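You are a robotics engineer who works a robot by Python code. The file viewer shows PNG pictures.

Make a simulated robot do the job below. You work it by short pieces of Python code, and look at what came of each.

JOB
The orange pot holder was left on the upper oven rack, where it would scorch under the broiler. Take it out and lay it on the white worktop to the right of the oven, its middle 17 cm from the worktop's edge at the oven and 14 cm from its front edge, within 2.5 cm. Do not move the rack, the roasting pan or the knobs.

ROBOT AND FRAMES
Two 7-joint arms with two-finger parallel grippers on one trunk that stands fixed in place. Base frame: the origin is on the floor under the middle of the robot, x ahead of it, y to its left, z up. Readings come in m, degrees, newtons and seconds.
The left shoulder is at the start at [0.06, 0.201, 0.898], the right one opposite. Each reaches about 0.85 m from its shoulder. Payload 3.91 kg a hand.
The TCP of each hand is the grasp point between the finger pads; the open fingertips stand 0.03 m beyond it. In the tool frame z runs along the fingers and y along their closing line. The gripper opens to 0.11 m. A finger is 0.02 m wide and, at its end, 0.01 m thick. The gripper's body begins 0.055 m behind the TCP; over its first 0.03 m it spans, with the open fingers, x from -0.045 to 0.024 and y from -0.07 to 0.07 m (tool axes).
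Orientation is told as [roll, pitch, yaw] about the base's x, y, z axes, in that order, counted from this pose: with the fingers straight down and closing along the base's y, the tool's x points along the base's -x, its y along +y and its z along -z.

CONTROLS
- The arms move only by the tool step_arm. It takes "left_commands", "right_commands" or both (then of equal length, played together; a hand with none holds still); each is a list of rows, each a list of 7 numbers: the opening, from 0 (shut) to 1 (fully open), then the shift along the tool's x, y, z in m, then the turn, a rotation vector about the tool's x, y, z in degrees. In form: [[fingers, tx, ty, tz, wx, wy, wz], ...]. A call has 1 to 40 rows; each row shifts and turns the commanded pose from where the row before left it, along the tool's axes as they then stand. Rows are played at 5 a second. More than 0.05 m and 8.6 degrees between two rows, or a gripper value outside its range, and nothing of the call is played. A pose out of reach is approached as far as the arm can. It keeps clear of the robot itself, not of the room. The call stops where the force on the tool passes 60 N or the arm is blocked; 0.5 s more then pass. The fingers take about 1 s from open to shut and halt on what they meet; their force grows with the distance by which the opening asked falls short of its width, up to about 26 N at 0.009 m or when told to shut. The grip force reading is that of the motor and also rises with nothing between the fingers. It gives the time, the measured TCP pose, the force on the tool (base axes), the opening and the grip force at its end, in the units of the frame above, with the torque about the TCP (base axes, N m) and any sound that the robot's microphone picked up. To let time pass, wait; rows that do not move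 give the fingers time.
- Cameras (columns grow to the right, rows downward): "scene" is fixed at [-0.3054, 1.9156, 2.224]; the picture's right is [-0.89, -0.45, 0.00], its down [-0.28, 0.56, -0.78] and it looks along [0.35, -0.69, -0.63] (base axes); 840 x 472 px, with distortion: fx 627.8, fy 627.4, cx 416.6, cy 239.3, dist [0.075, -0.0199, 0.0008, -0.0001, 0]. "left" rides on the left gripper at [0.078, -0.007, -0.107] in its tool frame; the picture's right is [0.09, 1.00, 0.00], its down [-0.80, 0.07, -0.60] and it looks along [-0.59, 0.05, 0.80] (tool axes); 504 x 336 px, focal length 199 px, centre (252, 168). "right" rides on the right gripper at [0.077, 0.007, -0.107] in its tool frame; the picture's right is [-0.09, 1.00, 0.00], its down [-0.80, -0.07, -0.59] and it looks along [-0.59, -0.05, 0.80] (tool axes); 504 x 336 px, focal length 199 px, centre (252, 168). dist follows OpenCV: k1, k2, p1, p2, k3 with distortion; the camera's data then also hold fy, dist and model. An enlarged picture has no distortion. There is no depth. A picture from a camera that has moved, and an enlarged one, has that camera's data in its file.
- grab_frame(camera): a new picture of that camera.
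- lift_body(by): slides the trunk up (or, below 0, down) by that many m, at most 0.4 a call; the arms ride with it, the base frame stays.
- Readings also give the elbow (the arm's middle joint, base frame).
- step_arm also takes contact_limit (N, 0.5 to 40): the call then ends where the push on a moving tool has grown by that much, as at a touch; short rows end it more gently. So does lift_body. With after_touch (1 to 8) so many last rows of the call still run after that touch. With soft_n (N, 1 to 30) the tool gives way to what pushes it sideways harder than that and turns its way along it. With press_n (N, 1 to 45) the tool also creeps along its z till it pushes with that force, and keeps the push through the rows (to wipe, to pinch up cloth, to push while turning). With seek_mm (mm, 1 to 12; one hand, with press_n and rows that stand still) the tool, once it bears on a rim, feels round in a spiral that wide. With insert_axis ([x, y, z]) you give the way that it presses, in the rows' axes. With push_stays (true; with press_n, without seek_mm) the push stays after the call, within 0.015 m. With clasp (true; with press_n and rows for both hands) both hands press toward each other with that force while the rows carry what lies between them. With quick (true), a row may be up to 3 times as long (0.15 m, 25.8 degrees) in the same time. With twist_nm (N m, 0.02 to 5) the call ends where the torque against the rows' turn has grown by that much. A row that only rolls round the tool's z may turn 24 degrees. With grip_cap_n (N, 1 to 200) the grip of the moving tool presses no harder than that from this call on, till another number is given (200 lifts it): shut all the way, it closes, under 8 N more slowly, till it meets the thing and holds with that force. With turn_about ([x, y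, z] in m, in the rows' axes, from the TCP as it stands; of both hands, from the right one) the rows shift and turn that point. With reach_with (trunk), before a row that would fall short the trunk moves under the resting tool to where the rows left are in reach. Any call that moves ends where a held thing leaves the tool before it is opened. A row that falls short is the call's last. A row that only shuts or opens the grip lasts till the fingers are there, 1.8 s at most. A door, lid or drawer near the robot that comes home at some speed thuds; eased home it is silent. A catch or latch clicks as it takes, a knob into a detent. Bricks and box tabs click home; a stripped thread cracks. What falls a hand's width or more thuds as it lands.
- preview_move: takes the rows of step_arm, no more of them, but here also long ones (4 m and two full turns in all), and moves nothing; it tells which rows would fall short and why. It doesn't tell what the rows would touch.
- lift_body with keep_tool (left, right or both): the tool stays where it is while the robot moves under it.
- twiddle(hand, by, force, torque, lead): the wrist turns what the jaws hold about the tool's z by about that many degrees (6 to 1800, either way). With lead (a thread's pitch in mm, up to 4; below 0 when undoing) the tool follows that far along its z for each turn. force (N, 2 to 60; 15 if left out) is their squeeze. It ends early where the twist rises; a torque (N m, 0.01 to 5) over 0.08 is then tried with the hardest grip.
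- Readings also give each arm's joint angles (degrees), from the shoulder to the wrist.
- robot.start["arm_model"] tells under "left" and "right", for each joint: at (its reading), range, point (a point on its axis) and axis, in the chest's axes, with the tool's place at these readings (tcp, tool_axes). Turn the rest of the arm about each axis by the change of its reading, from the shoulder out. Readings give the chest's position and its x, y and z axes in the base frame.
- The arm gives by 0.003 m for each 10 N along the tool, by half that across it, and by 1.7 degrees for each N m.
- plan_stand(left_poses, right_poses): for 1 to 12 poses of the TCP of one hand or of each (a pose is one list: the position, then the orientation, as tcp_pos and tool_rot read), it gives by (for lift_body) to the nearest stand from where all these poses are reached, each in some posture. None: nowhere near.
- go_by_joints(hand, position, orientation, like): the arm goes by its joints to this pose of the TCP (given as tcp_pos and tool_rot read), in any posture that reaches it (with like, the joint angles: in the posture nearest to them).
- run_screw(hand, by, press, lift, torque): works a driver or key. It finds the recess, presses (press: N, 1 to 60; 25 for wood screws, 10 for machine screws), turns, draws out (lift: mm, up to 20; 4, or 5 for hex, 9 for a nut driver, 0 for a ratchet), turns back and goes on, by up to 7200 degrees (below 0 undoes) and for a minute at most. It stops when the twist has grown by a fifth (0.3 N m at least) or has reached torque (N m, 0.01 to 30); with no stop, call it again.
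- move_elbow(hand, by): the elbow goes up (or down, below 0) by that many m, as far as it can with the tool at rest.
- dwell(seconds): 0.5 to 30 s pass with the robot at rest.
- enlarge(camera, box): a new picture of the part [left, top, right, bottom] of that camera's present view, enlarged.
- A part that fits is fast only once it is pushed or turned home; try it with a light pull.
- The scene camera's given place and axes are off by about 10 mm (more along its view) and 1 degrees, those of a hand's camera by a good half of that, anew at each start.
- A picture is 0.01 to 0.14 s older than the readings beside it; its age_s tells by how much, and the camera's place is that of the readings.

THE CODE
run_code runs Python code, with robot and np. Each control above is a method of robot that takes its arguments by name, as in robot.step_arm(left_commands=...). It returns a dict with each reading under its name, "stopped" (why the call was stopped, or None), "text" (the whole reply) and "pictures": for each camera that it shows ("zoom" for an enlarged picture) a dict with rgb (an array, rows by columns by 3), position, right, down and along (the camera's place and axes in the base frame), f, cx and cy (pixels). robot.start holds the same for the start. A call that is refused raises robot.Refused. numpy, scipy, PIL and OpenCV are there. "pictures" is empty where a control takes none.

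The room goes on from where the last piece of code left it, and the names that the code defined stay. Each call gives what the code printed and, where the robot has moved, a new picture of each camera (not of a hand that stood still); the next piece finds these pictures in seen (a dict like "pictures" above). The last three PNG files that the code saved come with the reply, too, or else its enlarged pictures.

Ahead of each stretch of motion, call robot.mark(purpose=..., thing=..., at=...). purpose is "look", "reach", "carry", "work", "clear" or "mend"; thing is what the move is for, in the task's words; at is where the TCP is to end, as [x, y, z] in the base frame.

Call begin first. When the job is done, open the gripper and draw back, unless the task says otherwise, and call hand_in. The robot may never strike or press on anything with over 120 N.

Request:
begin()

```text
The code runs in /workdir/runs/start0.
t: 0.0
left_tcp_pos: [0.4662, 0.4031, 1.0918]
left_tool_rot: [-0.1, 0.2, -0.1]
left_force: [0.0, 0.9, 0.0]
left_ft_torque: [0.02, 0.01, 0.01]
left_grip_width: 0.11
left_grasp_force: 0.0
left_joint angles: [5.7, 21.6, -3.1, 43.6, -20.0, 110.5, -16.4]
left_elbow: [0.1848, 0.3204, 1.1903]
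right_tcp_pos: [0.4443, -0.0331, 1.1333]
right_tool_rot: [-0.1, 0.0, 0.0]
right_force: [-0.5, 0.1, -0.7]
right_ft_torque: [-0.02, -0.01, 0.0]
right_grip_width: 0.1099
right_grasp_force: 0.0
right_joint angles: [-46.7, 34.6, -18.7, 41.7, -7.5, 115.1, 27.6]
right_elbow: [0.1935, -0.166, 1.2082]
trunk travel left (down, up): [-0.342, 0.248]
chest position: [0.0016, 0.0005, 0.8974]
chest axes: [[1.0, -0.0002, -0.0018], [0.0002, 1.0, -0.0009], [0.0018, 0.0009, 1.0]]
at 0 s; pictures: scene, right, left
```

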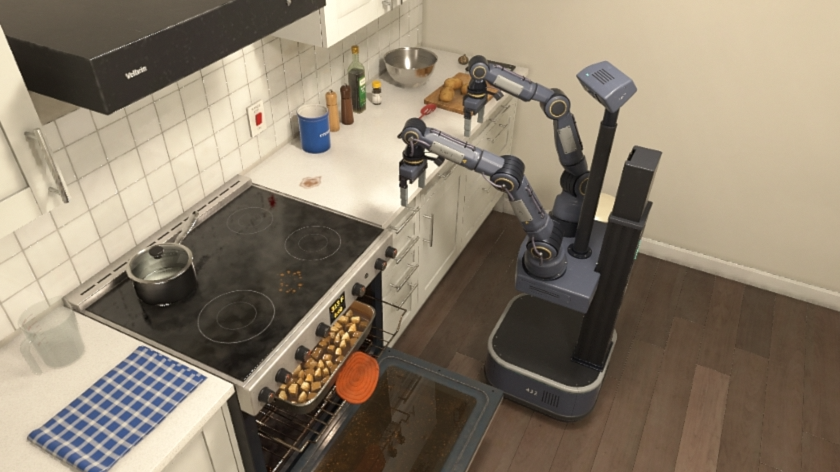

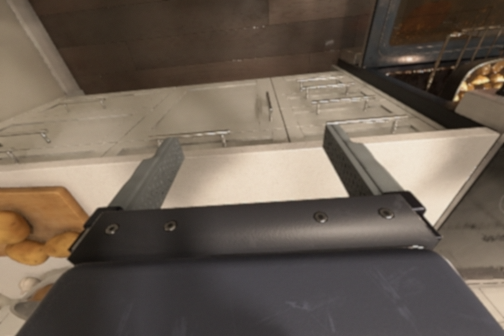

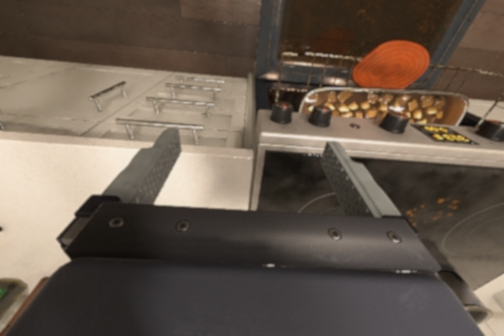

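```python
import json
print(robot.start.keys())
for k,v in robot.start['pictures'].items():
    print(k,{a:(b if a!='rgb' else b.shape) for a,b in v.items()})
print(robot.start['arm_model'])
z1=robot.enlarge(camera='scene',box=[250,280,450,440])
z2=robot.enlarge(camera='left',box=[300,10,480,130])
z3=robot.enlarge(camera='scene',box=[220,90,500,300])
for z in (z1,z2,z3):
    print({a:(b if a!='rgb' else b.shape) for a,b in z['pictures']['zoom'].items()})
```

```text
dict_keys(['stopped', 'text', 't', 'left_tcp_pos', 'left_tool_rot', 'left_force', 'left_ft_torque', 'left_grip_width', 'left_grasp_force', 'left_joint angles', 'left_elbow', 'right_tcp_pos', 'right_tool_rot', 'right_force', 'right_ft_torque', 'right_grip_width', 'right_grasp_force', 'right_joint angles', 'right_elbow', 'trunk travel left (down, up)', 'chest position', 'chest axes', 'pictures', 'arm_model'])
scene {'position': array([-0.3054,  1.9156,  2.224 ]), 'right': array([-0.8939, -0.4483,  0.    ]), 'down': array([-0.2823,  0.563 , -0.7767]), 'along': array([ 0.3482, -0.6943, -0.6298]), 'f': 627.8, 'cx': 416.6, 'cy': 239.3, 'fy': 627.4, 'dist': array([ 0.075 , -0.0199,  0.0008, -0.0001,  0.    ]), 'model': 'radial', 'age_s': 0.05, 'rgb': (472, 840, 3)}
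right {'position': array([ 0.3672, -0.026 ,  1.2397]), 'right': array([ 0.0897,  0.9959, -0.0023]), 'down': array([ 0.8017, -0.0709,  0.5935]), 'along': array([ 0.5909, -0.0551, -0.8048]), 'f': 199.2, 'cx': 252.0, 'cy': 168.0, 'age_s': 0.033, 'rgb': (336, 504, 3)}
left {'position': array([0.3894, 0.3962, 1.1991]), 'right': array([-0.0881,  0.9962, -0.0029]), 'down': array([0.8015, 0.0727, 0.5935]), 'along': array([ 0.5913,  0.05  , -0.8049]), 'f': 199.2, 'cx': 252.0, 'cy': 168.0, 'age_s': 0.032, 'rgb': (336, 504, 3)}
{'left': {'at': [5.74, 21.61, -3.08, 43.59, -19.99, 110.48, -16.36], 'range': [[-129.0, 129.0], [-84.0, 118.0], [-147.0, 147.0], [2.0, 152.0], [-164.0, 164.0], [-115.0, 115.0], [-172.0, 172.0]], 'point': [[0.0586, 0.1455, -0.1507], [0.0584, 0.2006, 0.0005], [0.0953, 0.2364, 0.0879], [0.1817, 0.3198, 0.2918], [0.2713, 0.3461, 0.327], [0.4618, 0.402, 0.4017], [0.462, 0.4021, 0.3317]], 'axis': [[-0.0017, 0.3421, 0.9397], [-0.0994, 0.935, -0.3405], [-0.3649, -0.3526, -0.8617], [-0.149, 0.9357, -0.3198], [-0.898, -0.2635, -0.3525], [-0.2816, 0.9595, 0.0001], [-0.0026, -0.0009, 1.0]], 'slides': [False, False, False, False, False, False, False], 'tcp': [0.4624, 0.4022, 0.1967], 'tool_axes': [[-1.0, 0.0002, -0.0026], [0.0002, 1.0, 0.0009], [0.0026, 0.0009, -1.0]]}, 'right': {'at': [-46.68, 34.61, -18.67, 41.73, -7.52, 115.12, 27.62], 'range': [[-129.0, 129.0], [-84.0, 118.0], [-147.0, 147.0], [2.0, 152.0], [-164.0, 164.0], [-115.0, 115.0], [-172.0, 172.0]], 'point': [[0.0586, -0.1469, -0.151], [0.0584, -0.2022, 0.0001], [0.0977, -0.1916, 0.093], [0.1895, -0.1667, 0.3096], [0.2695, -0.1249, 0.3523], [0.4395, -0.036, 0.443], [0.4397, -0.0359, 0.373]], 'axis': [[0.0017, 0.3438, -0.9391], [-0.728, 0.6443, 0.2345], [0.388, 0.1051, 0.9157], [-0.5087, 0.8529, 0.1177], [0.8012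, 0.4189, 0.4274], [-0.4631, 0.8863, -0.0006], [0.0031, 0.0009, -1.0]], 'slides': [False, False, False, False, False, False, False], 'tcp': [0.4401, -0.0358, 0.238], 'tool_axes': [[-1.0, 0.0006, -0.0031], [0.0006, 1.0, 0.0009], [0.0031, 0.0009, -1.0]]}}
{'position': array([-0.3054,  1.9156,  2.224 ]), 'right': array([-0.8939, -0.4483,  0.    ]), 'down': array([-0.2823,  0.563 , -0.7767]), 'along': array([ 0.3482, -0.6943, -0.6298]), 'f': 1876.9, 'cx': 617.6, 'cy': -121.0, 'age_s': 0.05, 'rgb': (475, 840, 3)}
{'position': array([0.3894, 0.3962, 1.1991]), 'right': array([-0.0881,  0.9962, -0.0029]), 'down': array([0.8015, 0.0727, 0.5935]), 'along': array([ 0.5913,  0.05  , -0.8049]), 'f': 557.9, 'cx': -134.4, 'cy': 442.4, 'age_s': 0.032, 'rgb': (336, 504, 3)}
{'position': array([-0.3054,  1.9156,  2.224 ]), 'right': array([-0.8939, -0.4483,  0.    ]), 'down': array([-0.2823,  0.563 , -0.7767]), 'along': array([ 0.3482, -0.6943, -0.6298]), 'f': 1422.7, 'cx': 546.7, 'cy': 337.0, 'age_s': 0.05, 'rgb': (475, 840, 3)}
at 0 s; pictures: 002_zoom.png, 003_zoom.png, 004_zoom.png
```

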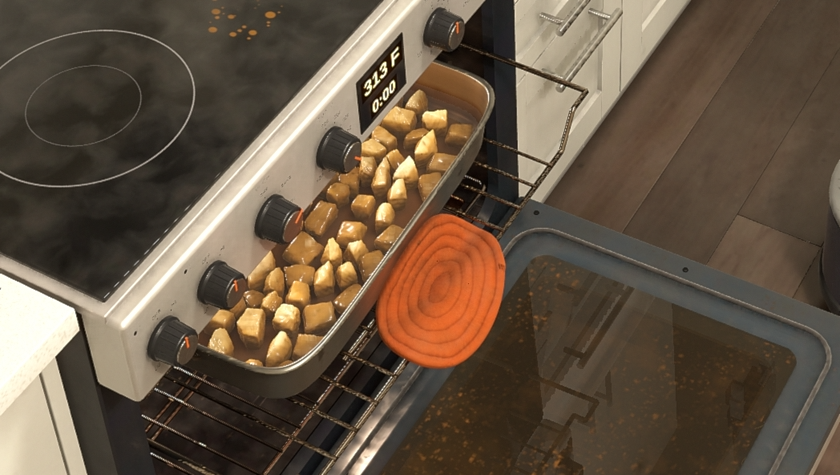

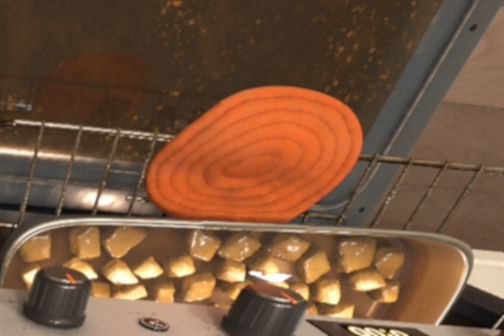

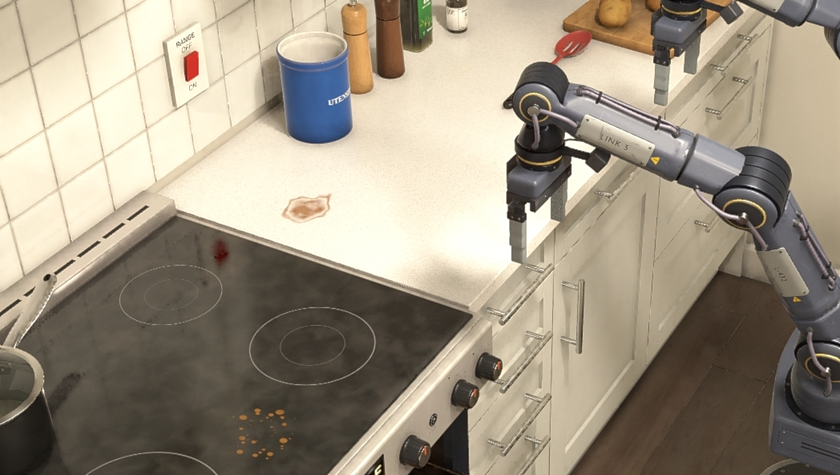

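```python
import cv2
from PIL import Image
from scipy.spatial.transform import Rotation as Rot
def ray(p,uv):
    u,v=uv
    if 'dist' in p and p.get('dist') is not None:
        K=np.array([[p['f'],0,p['cx']],[0,p.get('fy',p['f']),p['cy']],[0,0,1]])
        x,y=cv2.undistortPoints(np.array([[[u,v]]],float),K,np.array(p['dist']))[0,0]
    else:
        x=(u-p['cx'])/p['f'];y=(v-p['cy'])/p['f']
    d=np.array(p['along'])+x*np.array(p['right'])+y*np.array(p['down'])
    return np.array(p['position']),d/np.linalg.norm(d)
def onz(p,uv,z):
    o,d=ray(p,uv);return o+d*(z-o[2])/d[2]
def tri(*obs):
    A=np.zeros((3,3));b=np.zeros(3);rs=[]
    for p,uv in obs:
        o,d=ray(p,uv);M=np.eye(3)-np.outer(d,d);A+=M;b+=M@o;rs.append((o,M))
    X=np.linalg.solve(A,b)
    return X,[round(float(np.linalg.norm(M@(X-o))),4) for o,M in rs]
def proj(p,X):
    d=np.array(X)-p['position'];z=d@p['along'];x=d@p['right']/z;y=d@p['down']/z
    if p.get('dist') is not None:
        k=p['dist'];r2=x*x+y*y;s=1+k[0]*r2+k[1]*r2*r2
        x,y=x*s+2*k[2]*x*y+k[3]*(r2+2*x*x),y*s+k[2]*(r2+2*y*y)+2*k[3]*x*y
    return np.array([p['cx']+p['f']*x,p['cy']+p.get('fy',p['f'])*y])
def zoom(cam,box): return robot.enlarge(camera=cam,box=box)['pictures']['zoom']
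def save(p,name,s=1):
    im=Image.fromarray(p['rgb'] if isinstance(p,dict) else p)
    if s!=1: im=im.resize((int(im.width*s),int(im.height*s)),Image.LANCZOS)
    im.save(name)
S0=robot.start['pictures']
Z1,Z2,Z3=[z['pictures']['zoom'] for z in (z1,z2,z3)]
Zc_s=zoom('scene',[330,195,470,274])
Zc_l=zoom('left',[210,100,330,180])
Zc_r=zoom('right',[414,90,504,150])
save(Zc_s,'a.png');save(Zc_l,'b.png',2);save(Zc_r,'c.png',2)
```

```text
at 0 s; pictures: a.png, b.png, c.png
```

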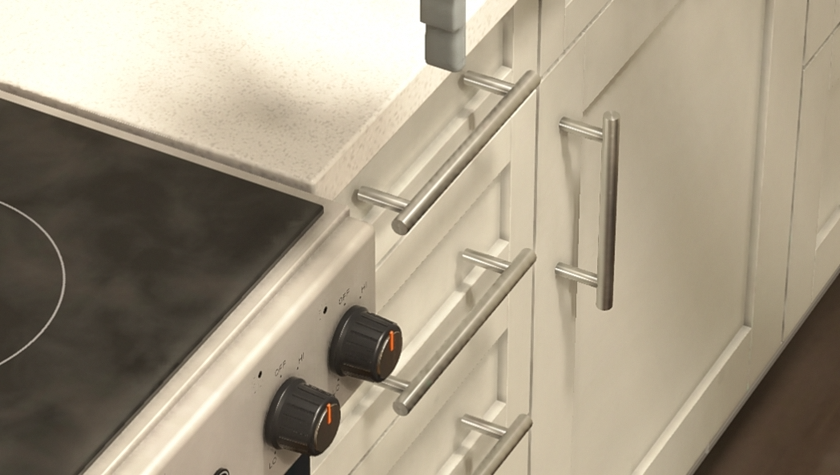

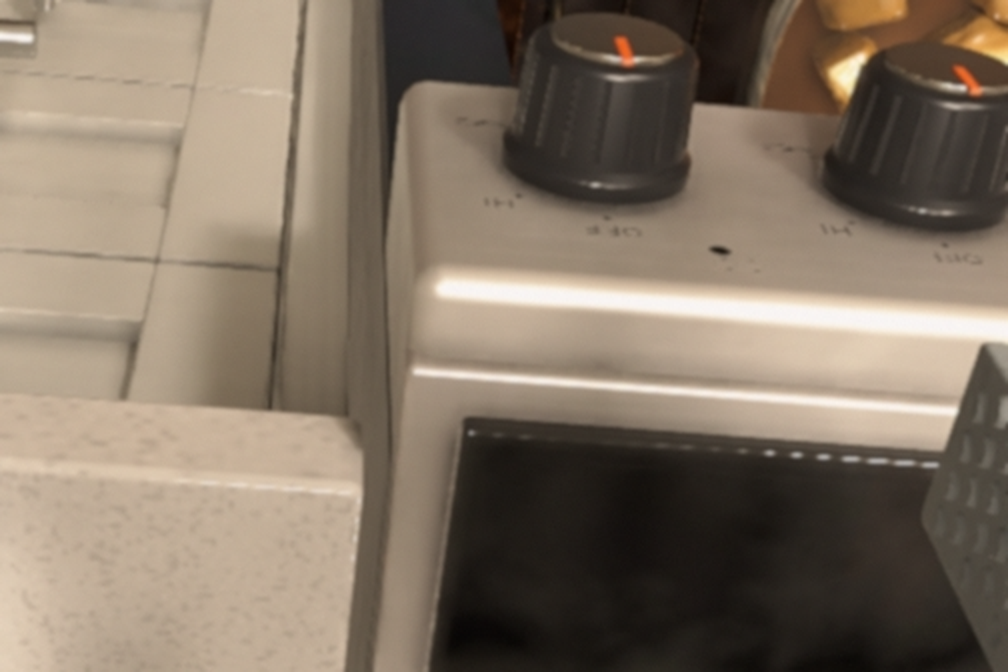

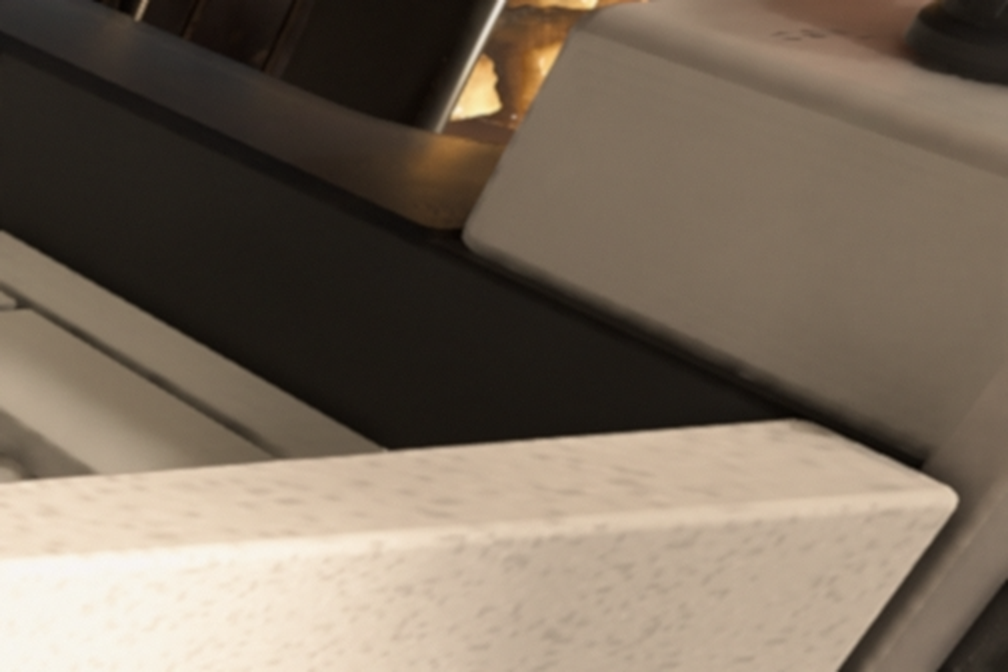

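```python
print('corner',tri((Zc_s,(312,186)),(Zc_l,(359/2,492/2)),(Zc_r,(955/2,494/2))))
print('corner lr',tri((Zc_l,(359/2,492/2)),(Zc_r,(955/2,494/2))))
print('corner ls',tri((Zc_s,(312,186)),(Zc_l,(359/2,492/2))))
print('glass',tri((Zc_s,(323,207)),(Zc_l,(466/2,430/2))))
print('dot',tri((Zc_s,(325,310)),(Zc_l,(719/2,250/2))))
Zh_s=zoom('scene',[290,340,430,419])
Zh_l=zoom('left',[345,30,441,94])
Zh_r=zoom('right',[384,20,504,100])
save(Zh_s,'a.png',1.5);save(Zh_l,'b.png',2);save(Zh_r,'c.png',2)
```

```text
corner (array([0.58256888, 0.42185895, 0.89198369]), [0.0113, 0.0116, 0.0054])
corner lr (array([0.57880371, 0.41359086, 0.90702368]), [0.0038, 0.0038])
corner ls (array([0.59028301, 0.41521598, 0.87931472]), [0.0095, 0.0095])
glass (array([0.57034743, 0.43637115, 0.88416688]), [0.0083, 0.0083])
dot (array([0.53906618, 0.48974747, 0.8555401 ]), [0.006, 0.006])
at 0 s; pictures: a.png, b.png, c.png
```

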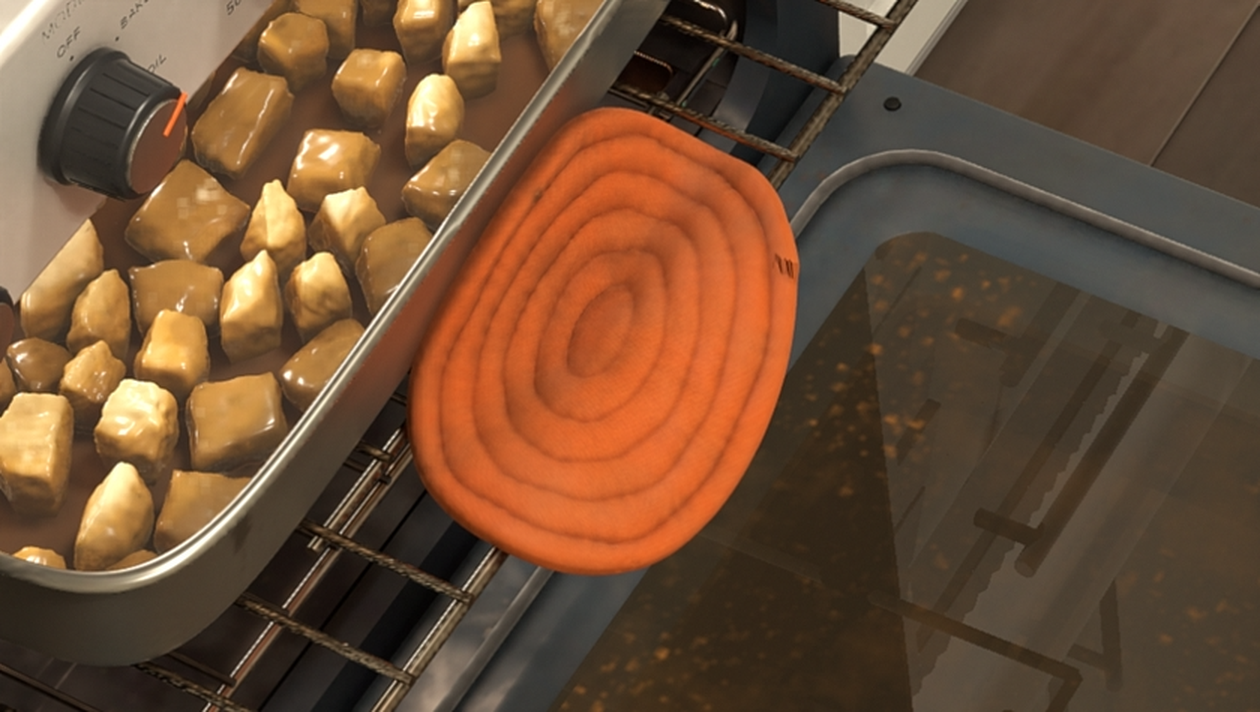

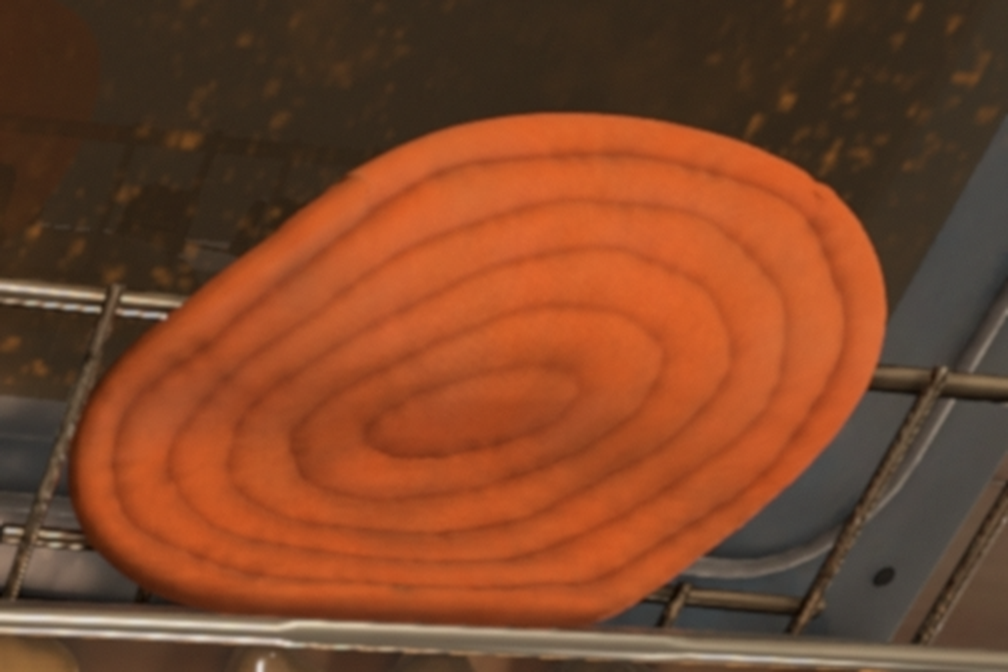

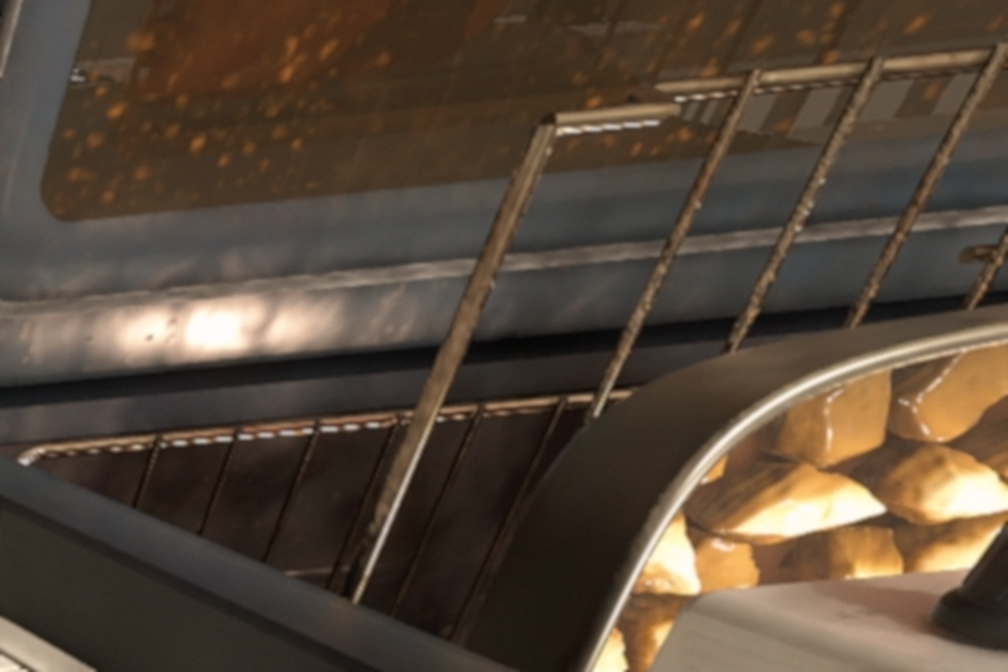

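```python
print('center',tri((Zh_s,(602/1.5,330/1.5)),(Zh_l,(472/2,412/2))))
print('stitch',tri((Zh_s,(783/1.5,265/1.5)),(Zh_l,(352/2,178/2))))
print('w1',tri((Zh_s,(793/1.5,157/1.5)),(Zh_l,(113/2,290/2))))
print('w2',tri((Zh_s,(470/1.5,598/1.5)),(Zh_l,(940/2,372/2))))
Zf_l=zoom('scene',[345,140,485,219])
Zf_r=zoom('scene',[410,70,550,149])
Zr_l=zoom('left',[240,30,384,126])
save(Zf_l,'a.png',1.5);save(Zf_r,'b.png',1.5);save(Zr_l,'c.png',2)
```

```text
center (array([0.46892253, 0.80885727, 0.5544508 ]), [0.0017, 0.0017])
stitch (array([0.42107719, 0.75128947, 0.55365242]), [0.0052, 0.0052])
w1 (array([0.4494215 , 0.70032105, 0.54734722]), [0.0019, 0.0019])
w2 (array([0.44838963, 0.93207464, 0.55570858]), [0.0024, 0.0024])
at 0 s; pictures: a.png, b.png, c.png
```

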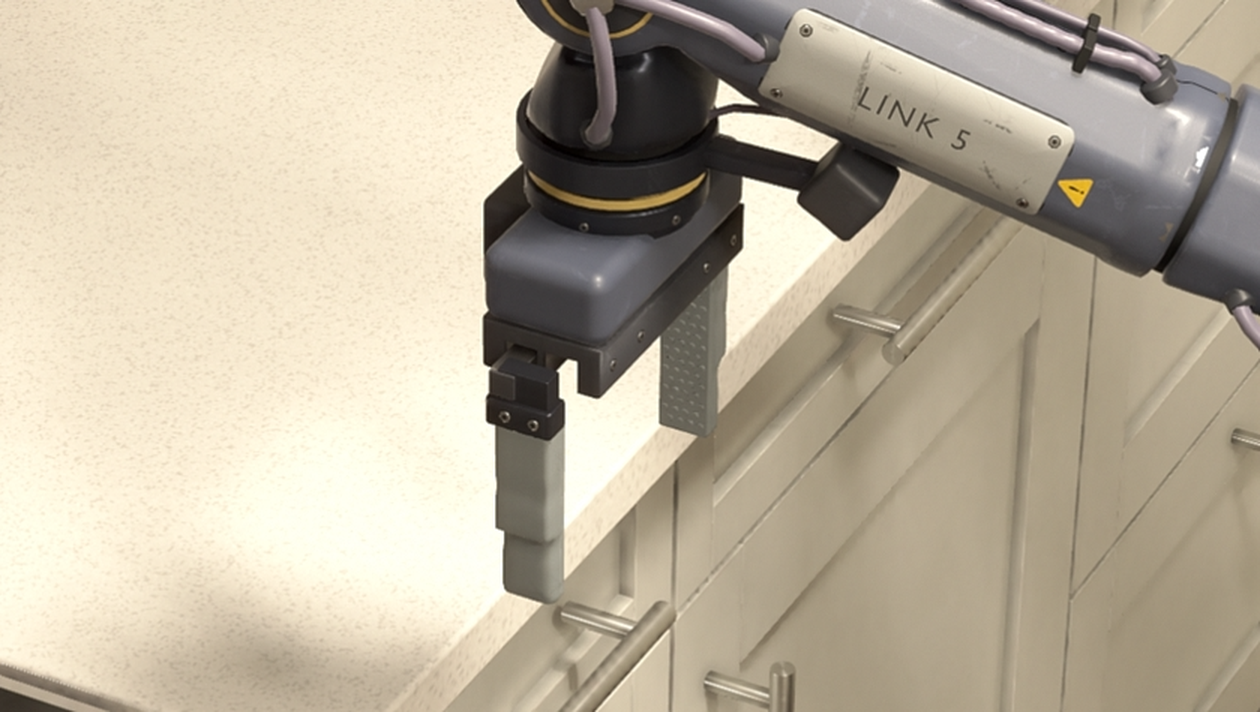

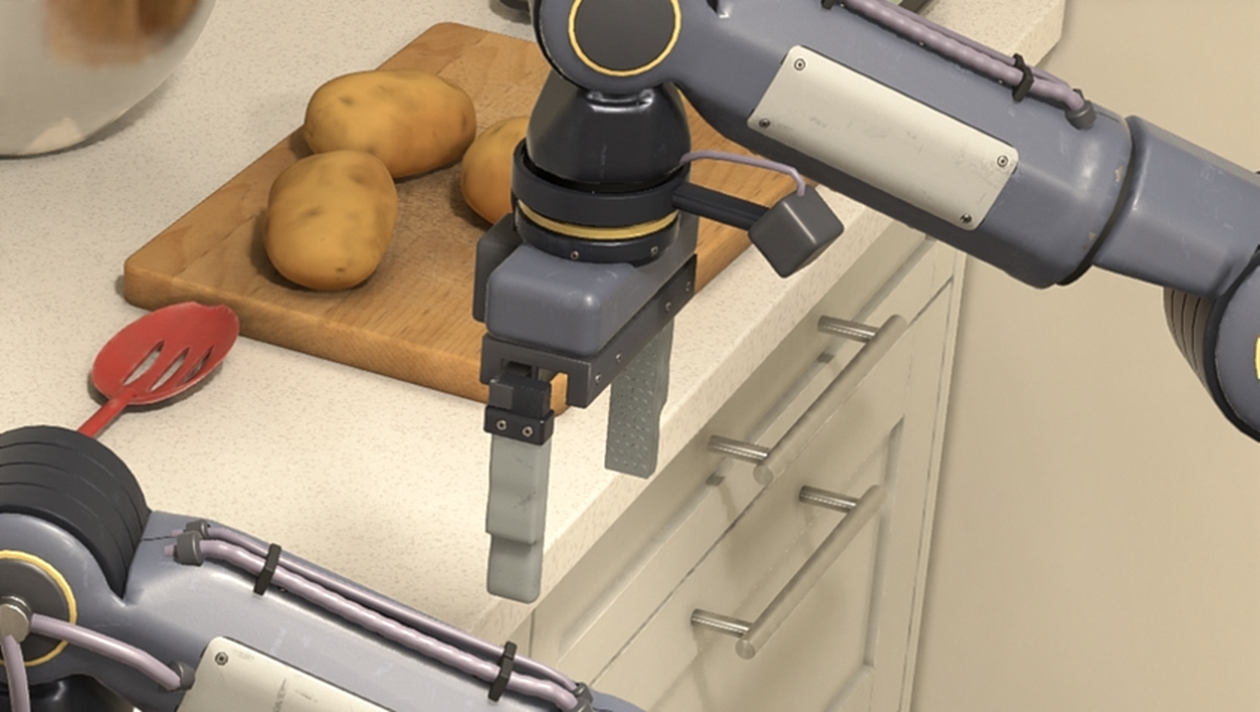

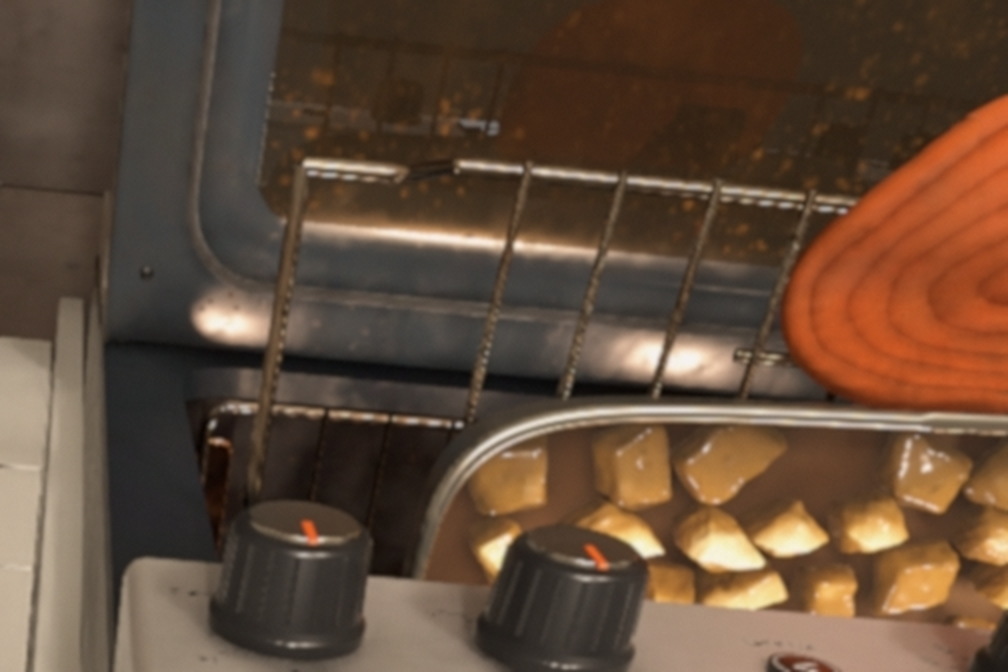

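```python
from scipy.optimize import least_squares
R0=np.diag([-1.,1,-1])
def toolR(rpy): return Rot.from_euler('xyz',rpy,degrees=True).as_matrix()@R0
def rpy(R): return Rot.from_matrix(R@R0.T).as_euler('xyz',degrees=True)
st=robot.start
RL=toolR(st['left_tool_rot']);RR=toolR(st['right_tool_rot'])
PL=np.array(st['left_tcp_pos']);PR=np.array(st['right_tcp_pos'])
def corr(p,c):
    # c: 3 rot (deg, camera axes), 3 shift (camera axes)
    M=np.stack([p['right'],p['down'],p['along']],1)
    M2=M@Rot.from_rotvec(np.radians(c[:3])).as_matrix()
    q=dict(p);q['position']=np.array(p['position'])+M@c[3:];q['right'],q['down'],q['along']=M2.T
    return q
known=[('s',Zf_l,(527/1.5,597/1.5),PL+RL@[0,.065,.03]),('s',Zf_l,(683/1.5,431/1.5),PL+RL@[0,-.055,.03]),
('s',Zf_r,(510/1.5,599/1.5),PR+RR@[0,.065,.03]),('s',Zf_r,(627/1.5,473/1.5),PR+RR@[0,-.055,.03])]
for c,p,uv,X in known: print(proj(p,X),uv)
h=lambda u,v,s:(u/s,v/s)
feats={
'corner':[('s',Zc_s,(312,186)),('l',Zc_l,h(359,492,2)),('r',Zc_r,h(955,494,2))],
'glass':[('s',Zc_s,(323,207)),('l',Zc_l,h(466,425,2))],
'dot':[('s',Zc_s,(325,310)),('l',Zc_l,h(719,250,2))],
'center':[('s',Zh_s,h(602,330,1.5)),('l',Zh_l,h(472,412,2))],
'stitch':[('s',Zh_s,h(783,265,1.5)),('l',Zh_l,h(352,178,2))],
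'w4':[('s',Zh_s,h(793,157,1.5)),('l',Zh_l,h(113,290,2))],
'wl':[('s',Zh_s,h(470,598,1.5)),('l',Zh_l,h(940,372,2))],
'rackc':[('s',Z1,(587,91)),('l',Zr_l,h(303,163,2)),('r',Zh_r,h(546,121,2))],
'w1':[('s',Z1,(551,165)),('l',Zr_l,h(529,166,2)),('r',Zh_r,h(754,74,2))],
'w2':[('s',Z1,(535,186)),('l',Zr_l,h(623,175,2)),('r',Zh_r,h(877,61,2))],
'w3':[('s',Z1,(519,207)),('l',Zr_l,h(717,184,2)),('r',Zh_r,h(1001,48,2))],
'screw':[('s',Zh_s,h(892,104,1.5)),('l',Zr_l,h(147,272,2))],
}
def ba(feats,known):
    names=list(feats)
    X0=np.array([tri(*[(p,uv) for c,p,uv in feats[n]])[0] for n in names])
    def res(x):
        C={'s':x[:6],'l':x[6:12],'r':x[12:18]};X=x[18:].reshape(-1,3);r=[]
        for n,P in zip(names,X):
            for c,p,uv in feats[n]:
                r+=list((proj(corr(p,C[c]),P)-uv)/p['f']/(0.0007 if c=='s' else 0.002))
        for c,p,uv,P in known:
            r+=list((proj(corr(p,C[c]),P)-uv)/p['f']/(0.001 if c=='s' else 0.008))
        r+=list(x[:3]/.7)+list(x[3:6]/[.008,.008,.015])
        for o in (6,12): r+=list(x[o:o+3]/.45)+list(x[o+3:o+6]/[.004,.004,.007])
        return np.array(r)
    s=least_squares(res,np.r_[np.zeros(18),X0.ravel()],x_scale='jac')
    x=s.x;print('cost',s.cost,len(s.fun),'max',np.abs(s.fun).max())
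    return {'s':x[:6],'l':x[6:12],'r':x[12:18]},dict(zip(names,x[18:].reshape(-1,3)))
np.set_printoptions(precision=4,suppress=True)
C,PT=ba(feats,known)
print(C)
for k,v in PT.items(): print(k,v)
Zt_l=zoom('left',[140,100,380,260]);Zt_r=zoom('right',[140,100,380,260])
save(Zt_l,'a.png',2);save(Zt_r,'b.png',2)
for p,P,R in((Zt_l,PL,RL),(Zt_r,PR,RR)):
    for s in(-1,1):
        print([2*proj(p,P+R@[x,s*.055,.03]) for x in(.01,-.01)])
```

```text
[352.7922369  351.75200204] (351.3333333333333, 398.0)
[453.29114734 239.33461033] (455.3333333333333, 287.3333333333333)
[329.568727   348.30831936] (340.0, 399.3333333333333)
[405.66359707 263.20504015] (418.0, 315.3333333333333)
cost 8.161826929544311 84 max 2.1024927529660067
{'s': array([ 0.573 ,  0.0015, -1.1639,  0.0022, -0.0054,  0.0061]), 'l': array([-0.0417,  0.0097,  0.2575,  0.0006, -0.0028,  0.0034]), 'r': array([-0.3032, -0.0365,  0.1898,  0.0009,  0.0013,  0.0017])}
corner [0.5812 0.4143 0.9057]
glass [0.561  0.4339 0.9098]
dot [0.5323 0.4838 0.8813]
center [0.4652 0.7928 0.5781]
stitch [0.4174 0.7361 0.5798]
w4 [0.4457 0.6868 0.5756]
wl [0.4454 0.9136 0.5755]
rackc [0.448  0.481  0.6164]
w1 [0.4458 0.5742 0.5764]
w2 [0.4459 0.6117 0.5764]
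w3 [0.4459 0.649  0.5768]
screw [0.5409 0.4459 0.3137]
[array([167.0843, 106.5815]), array([180.271 , 203.9298])]
[array([777.1701, 157.2339]), array([745.9762, 247.5336])]
[array([166.0442, 161.2849]), array([197.0188, 251.7306])]
[array([777.9886, 111.1994]), array([764.5412, 208.7418])]
at 0 s; pictures: a.png, b.png
```

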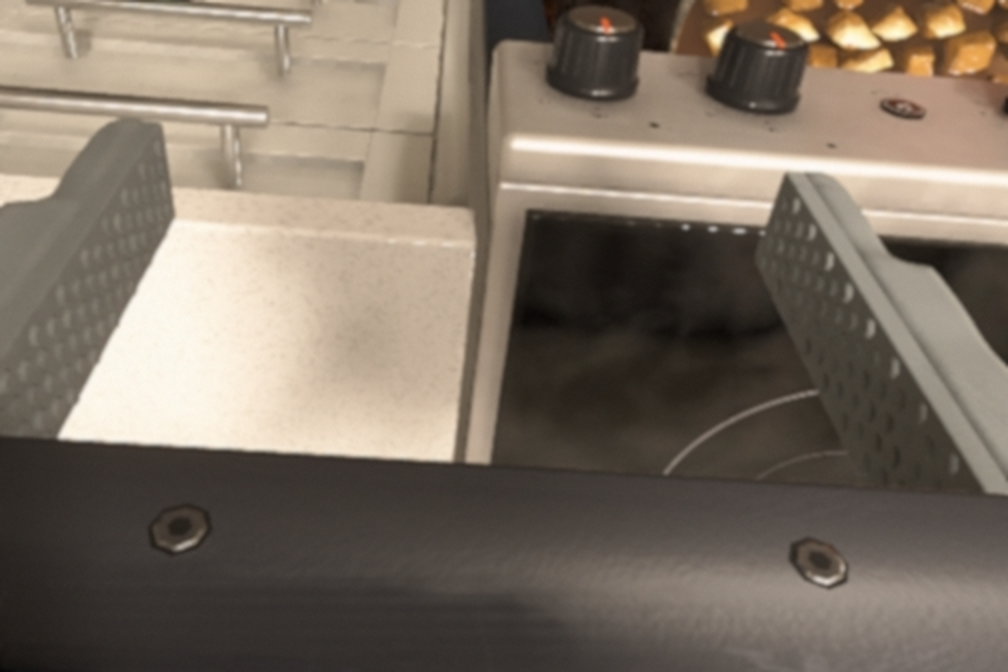

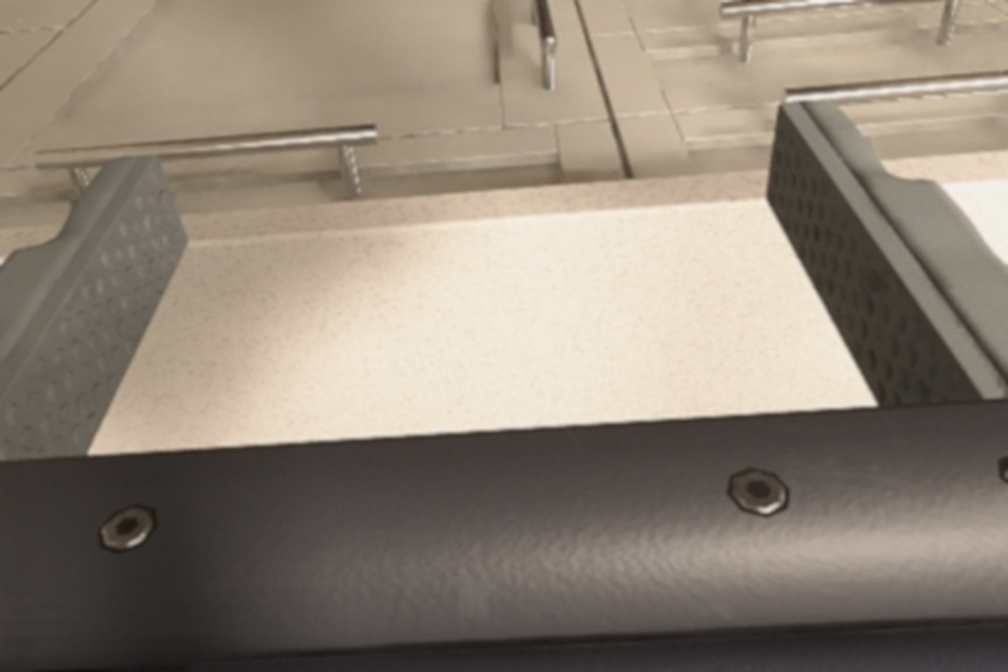

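```python
for c,p,P,R,uvs in(('l',Zt_l,PL,RL,[(161,123),(175,218),(786,173),(755,261)]),('r',Zt_r,PR,RR,[(159,156),(189,245),(780,102),(767,198)])):
    for (s,x),uv in zip([(-1,.01),(-1,-.01),(1,.01),(1,-.01)],uvs):
        known.append((c,p,h(*uv,2),P+R@[x,s*.055,.03]))
C,PT=ba(feats,known)
print(C)
for k,v in PT.items(): print(k,v)
def omask(p):
    hsv=cv2.cvtColor(p['rgb'],cv2.COLOR_RGB2HSV)
    m=((hsv[...,0]<=12)&(hsv[...,1]>160)&(hsv[...,2]>105)).astype(np.uint8)
    m=cv2.morphologyEx(m,cv2.MORPH_OPEN,np.ones((3,3)))
    cs,_=cv2.findContours(m,cv2.RETR_EXTERNAL,cv2.CHAIN_APPROX_NONE)
    return max(cs,key=cv2.contourArea)[:,0]
def ortho(p,z,x0,x1,y0,y1,res=0.0005):
    xs=np.arange(x1,x0,-res);ys=np.arange(y1,y0,-res)
    X,Y=np.meshgrid(xs,ys,indexing='ij')
    d=np.stack([X,Y,np.full_like(X,z)],-1)-p['position']
    zz=d@p['along'];u=p['cx']+p['f']*(d@p['right'])/zz;v=p['cy']+p['f']*(d@p['down'])/zz
    im=cv2.remap(p['rgb'],u.astype(np.float32),v.astype(np.float32),cv2.INTER_LINEAR).copy()
    for x in np.arange(np.ceil(x0/.05)*.05,x1,.05):
        r=int((x1-x)/res);cv2.line(im,(0,r),(im.shape[1],r),(0,255,255),1);cv2.putText(im,'%.2f'%x,(2,r-2),0,.4,(0,255,0))
    for y in np.arange(np.ceil(y0/.05)*.05,y1,.05):
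        c=int((y1-y)/res);cv2.line(im,(c,0),(c,im.shape[0]),(0,255,255),1);cv2.putText(im,'%.2f'%y,(c+2,12),0,.4,(0,255,0))
    return im
zc=PT['center'][2]
a=ortho(corr(Zh_s,C['s']),zc,.34,.60,.66,.94);b=ortho(corr(Zh_l,C['l']),zc,.34,.60,.66,.94)
save(np.hstack([a,b]),'a.png');save((a//2+b//2),'b.png',1.5)
```

```text
cost 8.665086646841546 100 max 2.101542390041296
{'s': array([ 0.5826,  0.0151, -1.1834,  0.002 , -0.0051,  0.0078]), 'l': array([-0.0593,  0.0159,  0.2628, -0.0004, -0.0033,  0.0036]), 'r': array([-0.2796, -0.075 ,  0.2459,  0.0007,  0.0005,  0.0023])}
corner [0.581  0.4133 0.905 ]
glass [0.561  0.433  0.9091]
dot [0.5323 0.4829 0.8807]
center [0.4651 0.7918 0.5777]
stitch [0.4173 0.7352 0.5795]
w4 [0.4457 0.6859 0.5752]
wl [0.4453 0.9126 0.5752]
rackc [0.4479 0.4801 0.6161]
w1 [0.4458 0.5733 0.5762]
w2 [0.4458 0.6108 0.5761]
w3 [0.4459 0.6481 0.5764]
screw [0.5408 0.445  0.3135]
at 0 s; pictures: a.png, b.png
```

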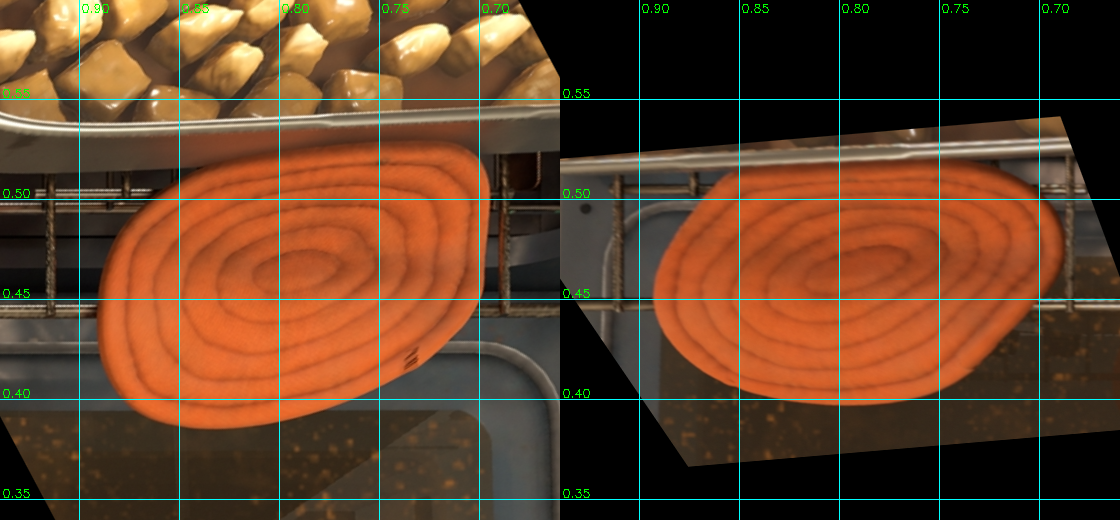

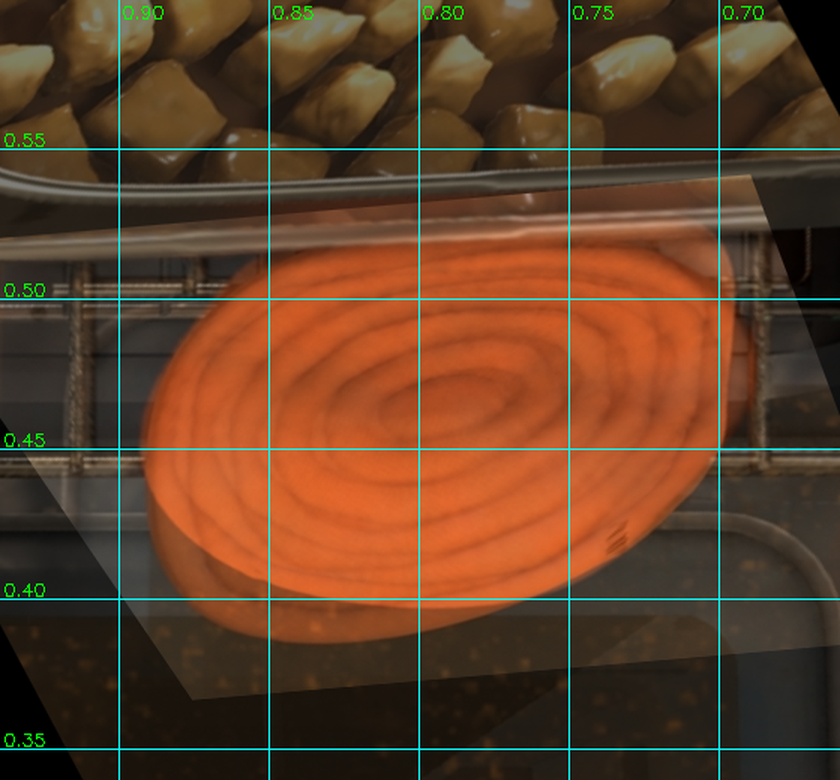

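```python
from scipy.ndimage import gaussian_filter, map_coordinates
from scipy.optimize import minimize
ps,pl=corr(Zh_s,C['s']),corr(Zh_l,C['l'])
def feat(p,sg):
    g=p['rgb'][...,0].astype(float)
    m=np.zeros(g.shape,np.uint8);cv2.fillPoly(m,[cv2.convexHull(omask(p))],1)
    d=(gaussian_filter(g,3)-gaussian_filter(g,.8))/gaussian_filter(g,3)
    me=cv2.erode(m,np.ones((11,11)))
    d=np.clip(d,0,.04)*me/.04
    return gaussian_filter(d,sg),gaussian_filter(m.astype(float),sg)
xs=np.arange(.37,.54,.001);ys=np.arange(.67,.92,.001);X,Y=np.meshgrid(xs,ys,indexing='ij')
a_=(X-.465)/.065;b_=(Y-.792)/.1
B=[np.ones_like(a_),a_,b_,a_**2,a_*b_,b_**2,a_**3,a_**2*b_,a_*b_**2,b_**3]
def samp(p,im,Z):
    d=np.stack([X,Y,Z],-1)-p['position'];zz=d@p['along']
    return map_coordinates(im,[p['cy']+p['f']*(d@p['down'])/zz,p['cx']+p['f']*(d@p['right'])/zz],order=1)
w=np.zeros(10);w[1]=.015
for sg in(10,6,3,2):
    fs,ms=feat(ps,sg);fl,ml=feat(pl,sg)
    def res(w):
        Z=.578+sum(c*b for c,b in zip(w,B))
        ok=X<.512
        return np.r_[((samp(ps,fs,Z)-samp(pl,fl,Z))*ok).ravel(),(.4*(samp(ps,ms,Z)-samp(pl,ml,Z))*ok).ravel(),w[3:]*30]
    s=least_squares(res,w,x_scale=.01,diff_step=None);w=s.x;print(sg,s.cost,w)
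Z=.578+sum(c*b for c,b in zip(w,B))
ims=[np.stack([samp(p,p['rgb'][...,k].astype(float),Z) for k in range(3)],-1)[::-1,::-1].astype(np.uint8) for p in(ps,pl)]
save(np.hstack(ims),'a.png',2.5)
M=samp(ps,ms,Z)>.5
print('     ',ys[::20])
for i in range(20,170,10): print(round(xs[i],3),np.where(M[i,::20],Z[i,::20],0).round(3))
def Rhand(yaw,pitch,side,roll=0):
    # fingers along yaw, pitched down; tool x horizontal: side=+1 camera to the left
    y,p=np.radians([yaw,pitch]);z=np.array([np.cos(y)*np.cos(p),np.sin(y)*np.cos(p),-np.sin(p)])
    x=side*np.array([-np.sin(y),np.cos(y),0]);R=np.stack([x,np.cross(z,x),z],1)
    return R@Rot.from_rotvec([0,0,np.radians(roll)]).as_matrix()
for side in(1,-1):
  for yaw in(0,15,30):
    print(side,yaw,robot.plan_stand(left_poses=[[.41,.79,.57]+list(rpy(Rhand(yaw,0,side))),[.66,.243,.94]+list(rpy(Rhand(0,40,side)))])['text'])
```

```text
10 9.84721196911094 [ 0.0011  0.0004  0.0036  0.0164  0.0052 -0.0022  0.0358 -0.0166 -0.0075
 -0.0002]
6 33.67413997238152 [ 0.0002 -0.007   0.0044  0.0179  0.0067 -0.0005  0.0453 -0.0168 -0.0029
 -0.0011]
3 155.73665033364037 [ 0.0005 -0.0097  0.0031  0.0215  0.0087 -0.      0.0577 -0.017  -0.004
  0.0005]
2 288.95462683491974 [ 0.0005 -0.0115  0.003   0.0215  0.0093  0.0001  0.0664 -0.0198 -0.0043
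  0.0009]
      [0.67 0.69 0.71 0.73 0.75 0.77 0.79 0.81 0.83 0.85 0.87 0.89 0.91]
0.39 [0. 0. 0. 0. 0. 0. 0. 0. 0. 0. 0. 0. 0.]
0.4 [0. 0. 0. 0. 0. 0. 0. 0. 0. 0. 0. 0. 0.]
0.41 [0.    0.    0.    0.    0.572 0.568 0.564 0.56  0.557 0.554 0.    0.
 0.   ]
0.42 [0.    0.    0.    0.584 0.581 0.578 0.575 0.573 0.57  0.569 0.567 0.
 0.   ]
0.43 [0.    0.    0.    0.586 0.584 0.582 0.581 0.579 0.578 0.577 0.577 0.576
 0.   ]
0.44 [0.    0.    0.586 0.585 0.584 0.583 0.582 0.582 0.581 0.581 0.581 0.581
 0.   ]
0.45 [0.    0.    0.582 0.582 0.582 0.582 0.582 0.582 0.582 0.582 0.582 0.583
 0.   ]
0.46 [0.    0.    0.578 0.578 0.579 0.579 0.579 0.58  0.58  0.581 0.582 0.583
 0.   ]
0.47 [0.    0.    0.574 0.575 0.576 0.577 0.578 0.578 0.579 0.58  0.581 0.
 0.   ]
0.48 [0.    0.    0.573 0.575 0.576 0.577 0.578 0.579 0.579 0.58  0.581 0.
 0.   ]
0.49 [0.    0.    0.577 0.578 0.579 0.58  0.581 0.582 0.582 0.583 0.583 0.
 0.   ]
0.5 [0.    0.    0.585 0.586 0.588 0.588 0.589 0.589 0.59  0.59  0.    0.
 0.   ]
0.51 [0.    0.    0.    0.602 0.602 0.603 0.603 0.603 0.    0.    0.    0.
 0.   ]
0.52 [0. 0. 0. 0. 0. 0. 0. 0. 0. 0. 0. 0. 0.]
0.53 [0. 0. 0. 0. 0. 0. 0. 0. 0. 0. 0. 0. 0.]
1 0 by: None
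1 15 by: -0.1
1 30 by: -0.1
-1 0 by: None
-1 15 by: -0.1
-1 30 by: -0.1
at 0 s; pictures: scene, a.png
```

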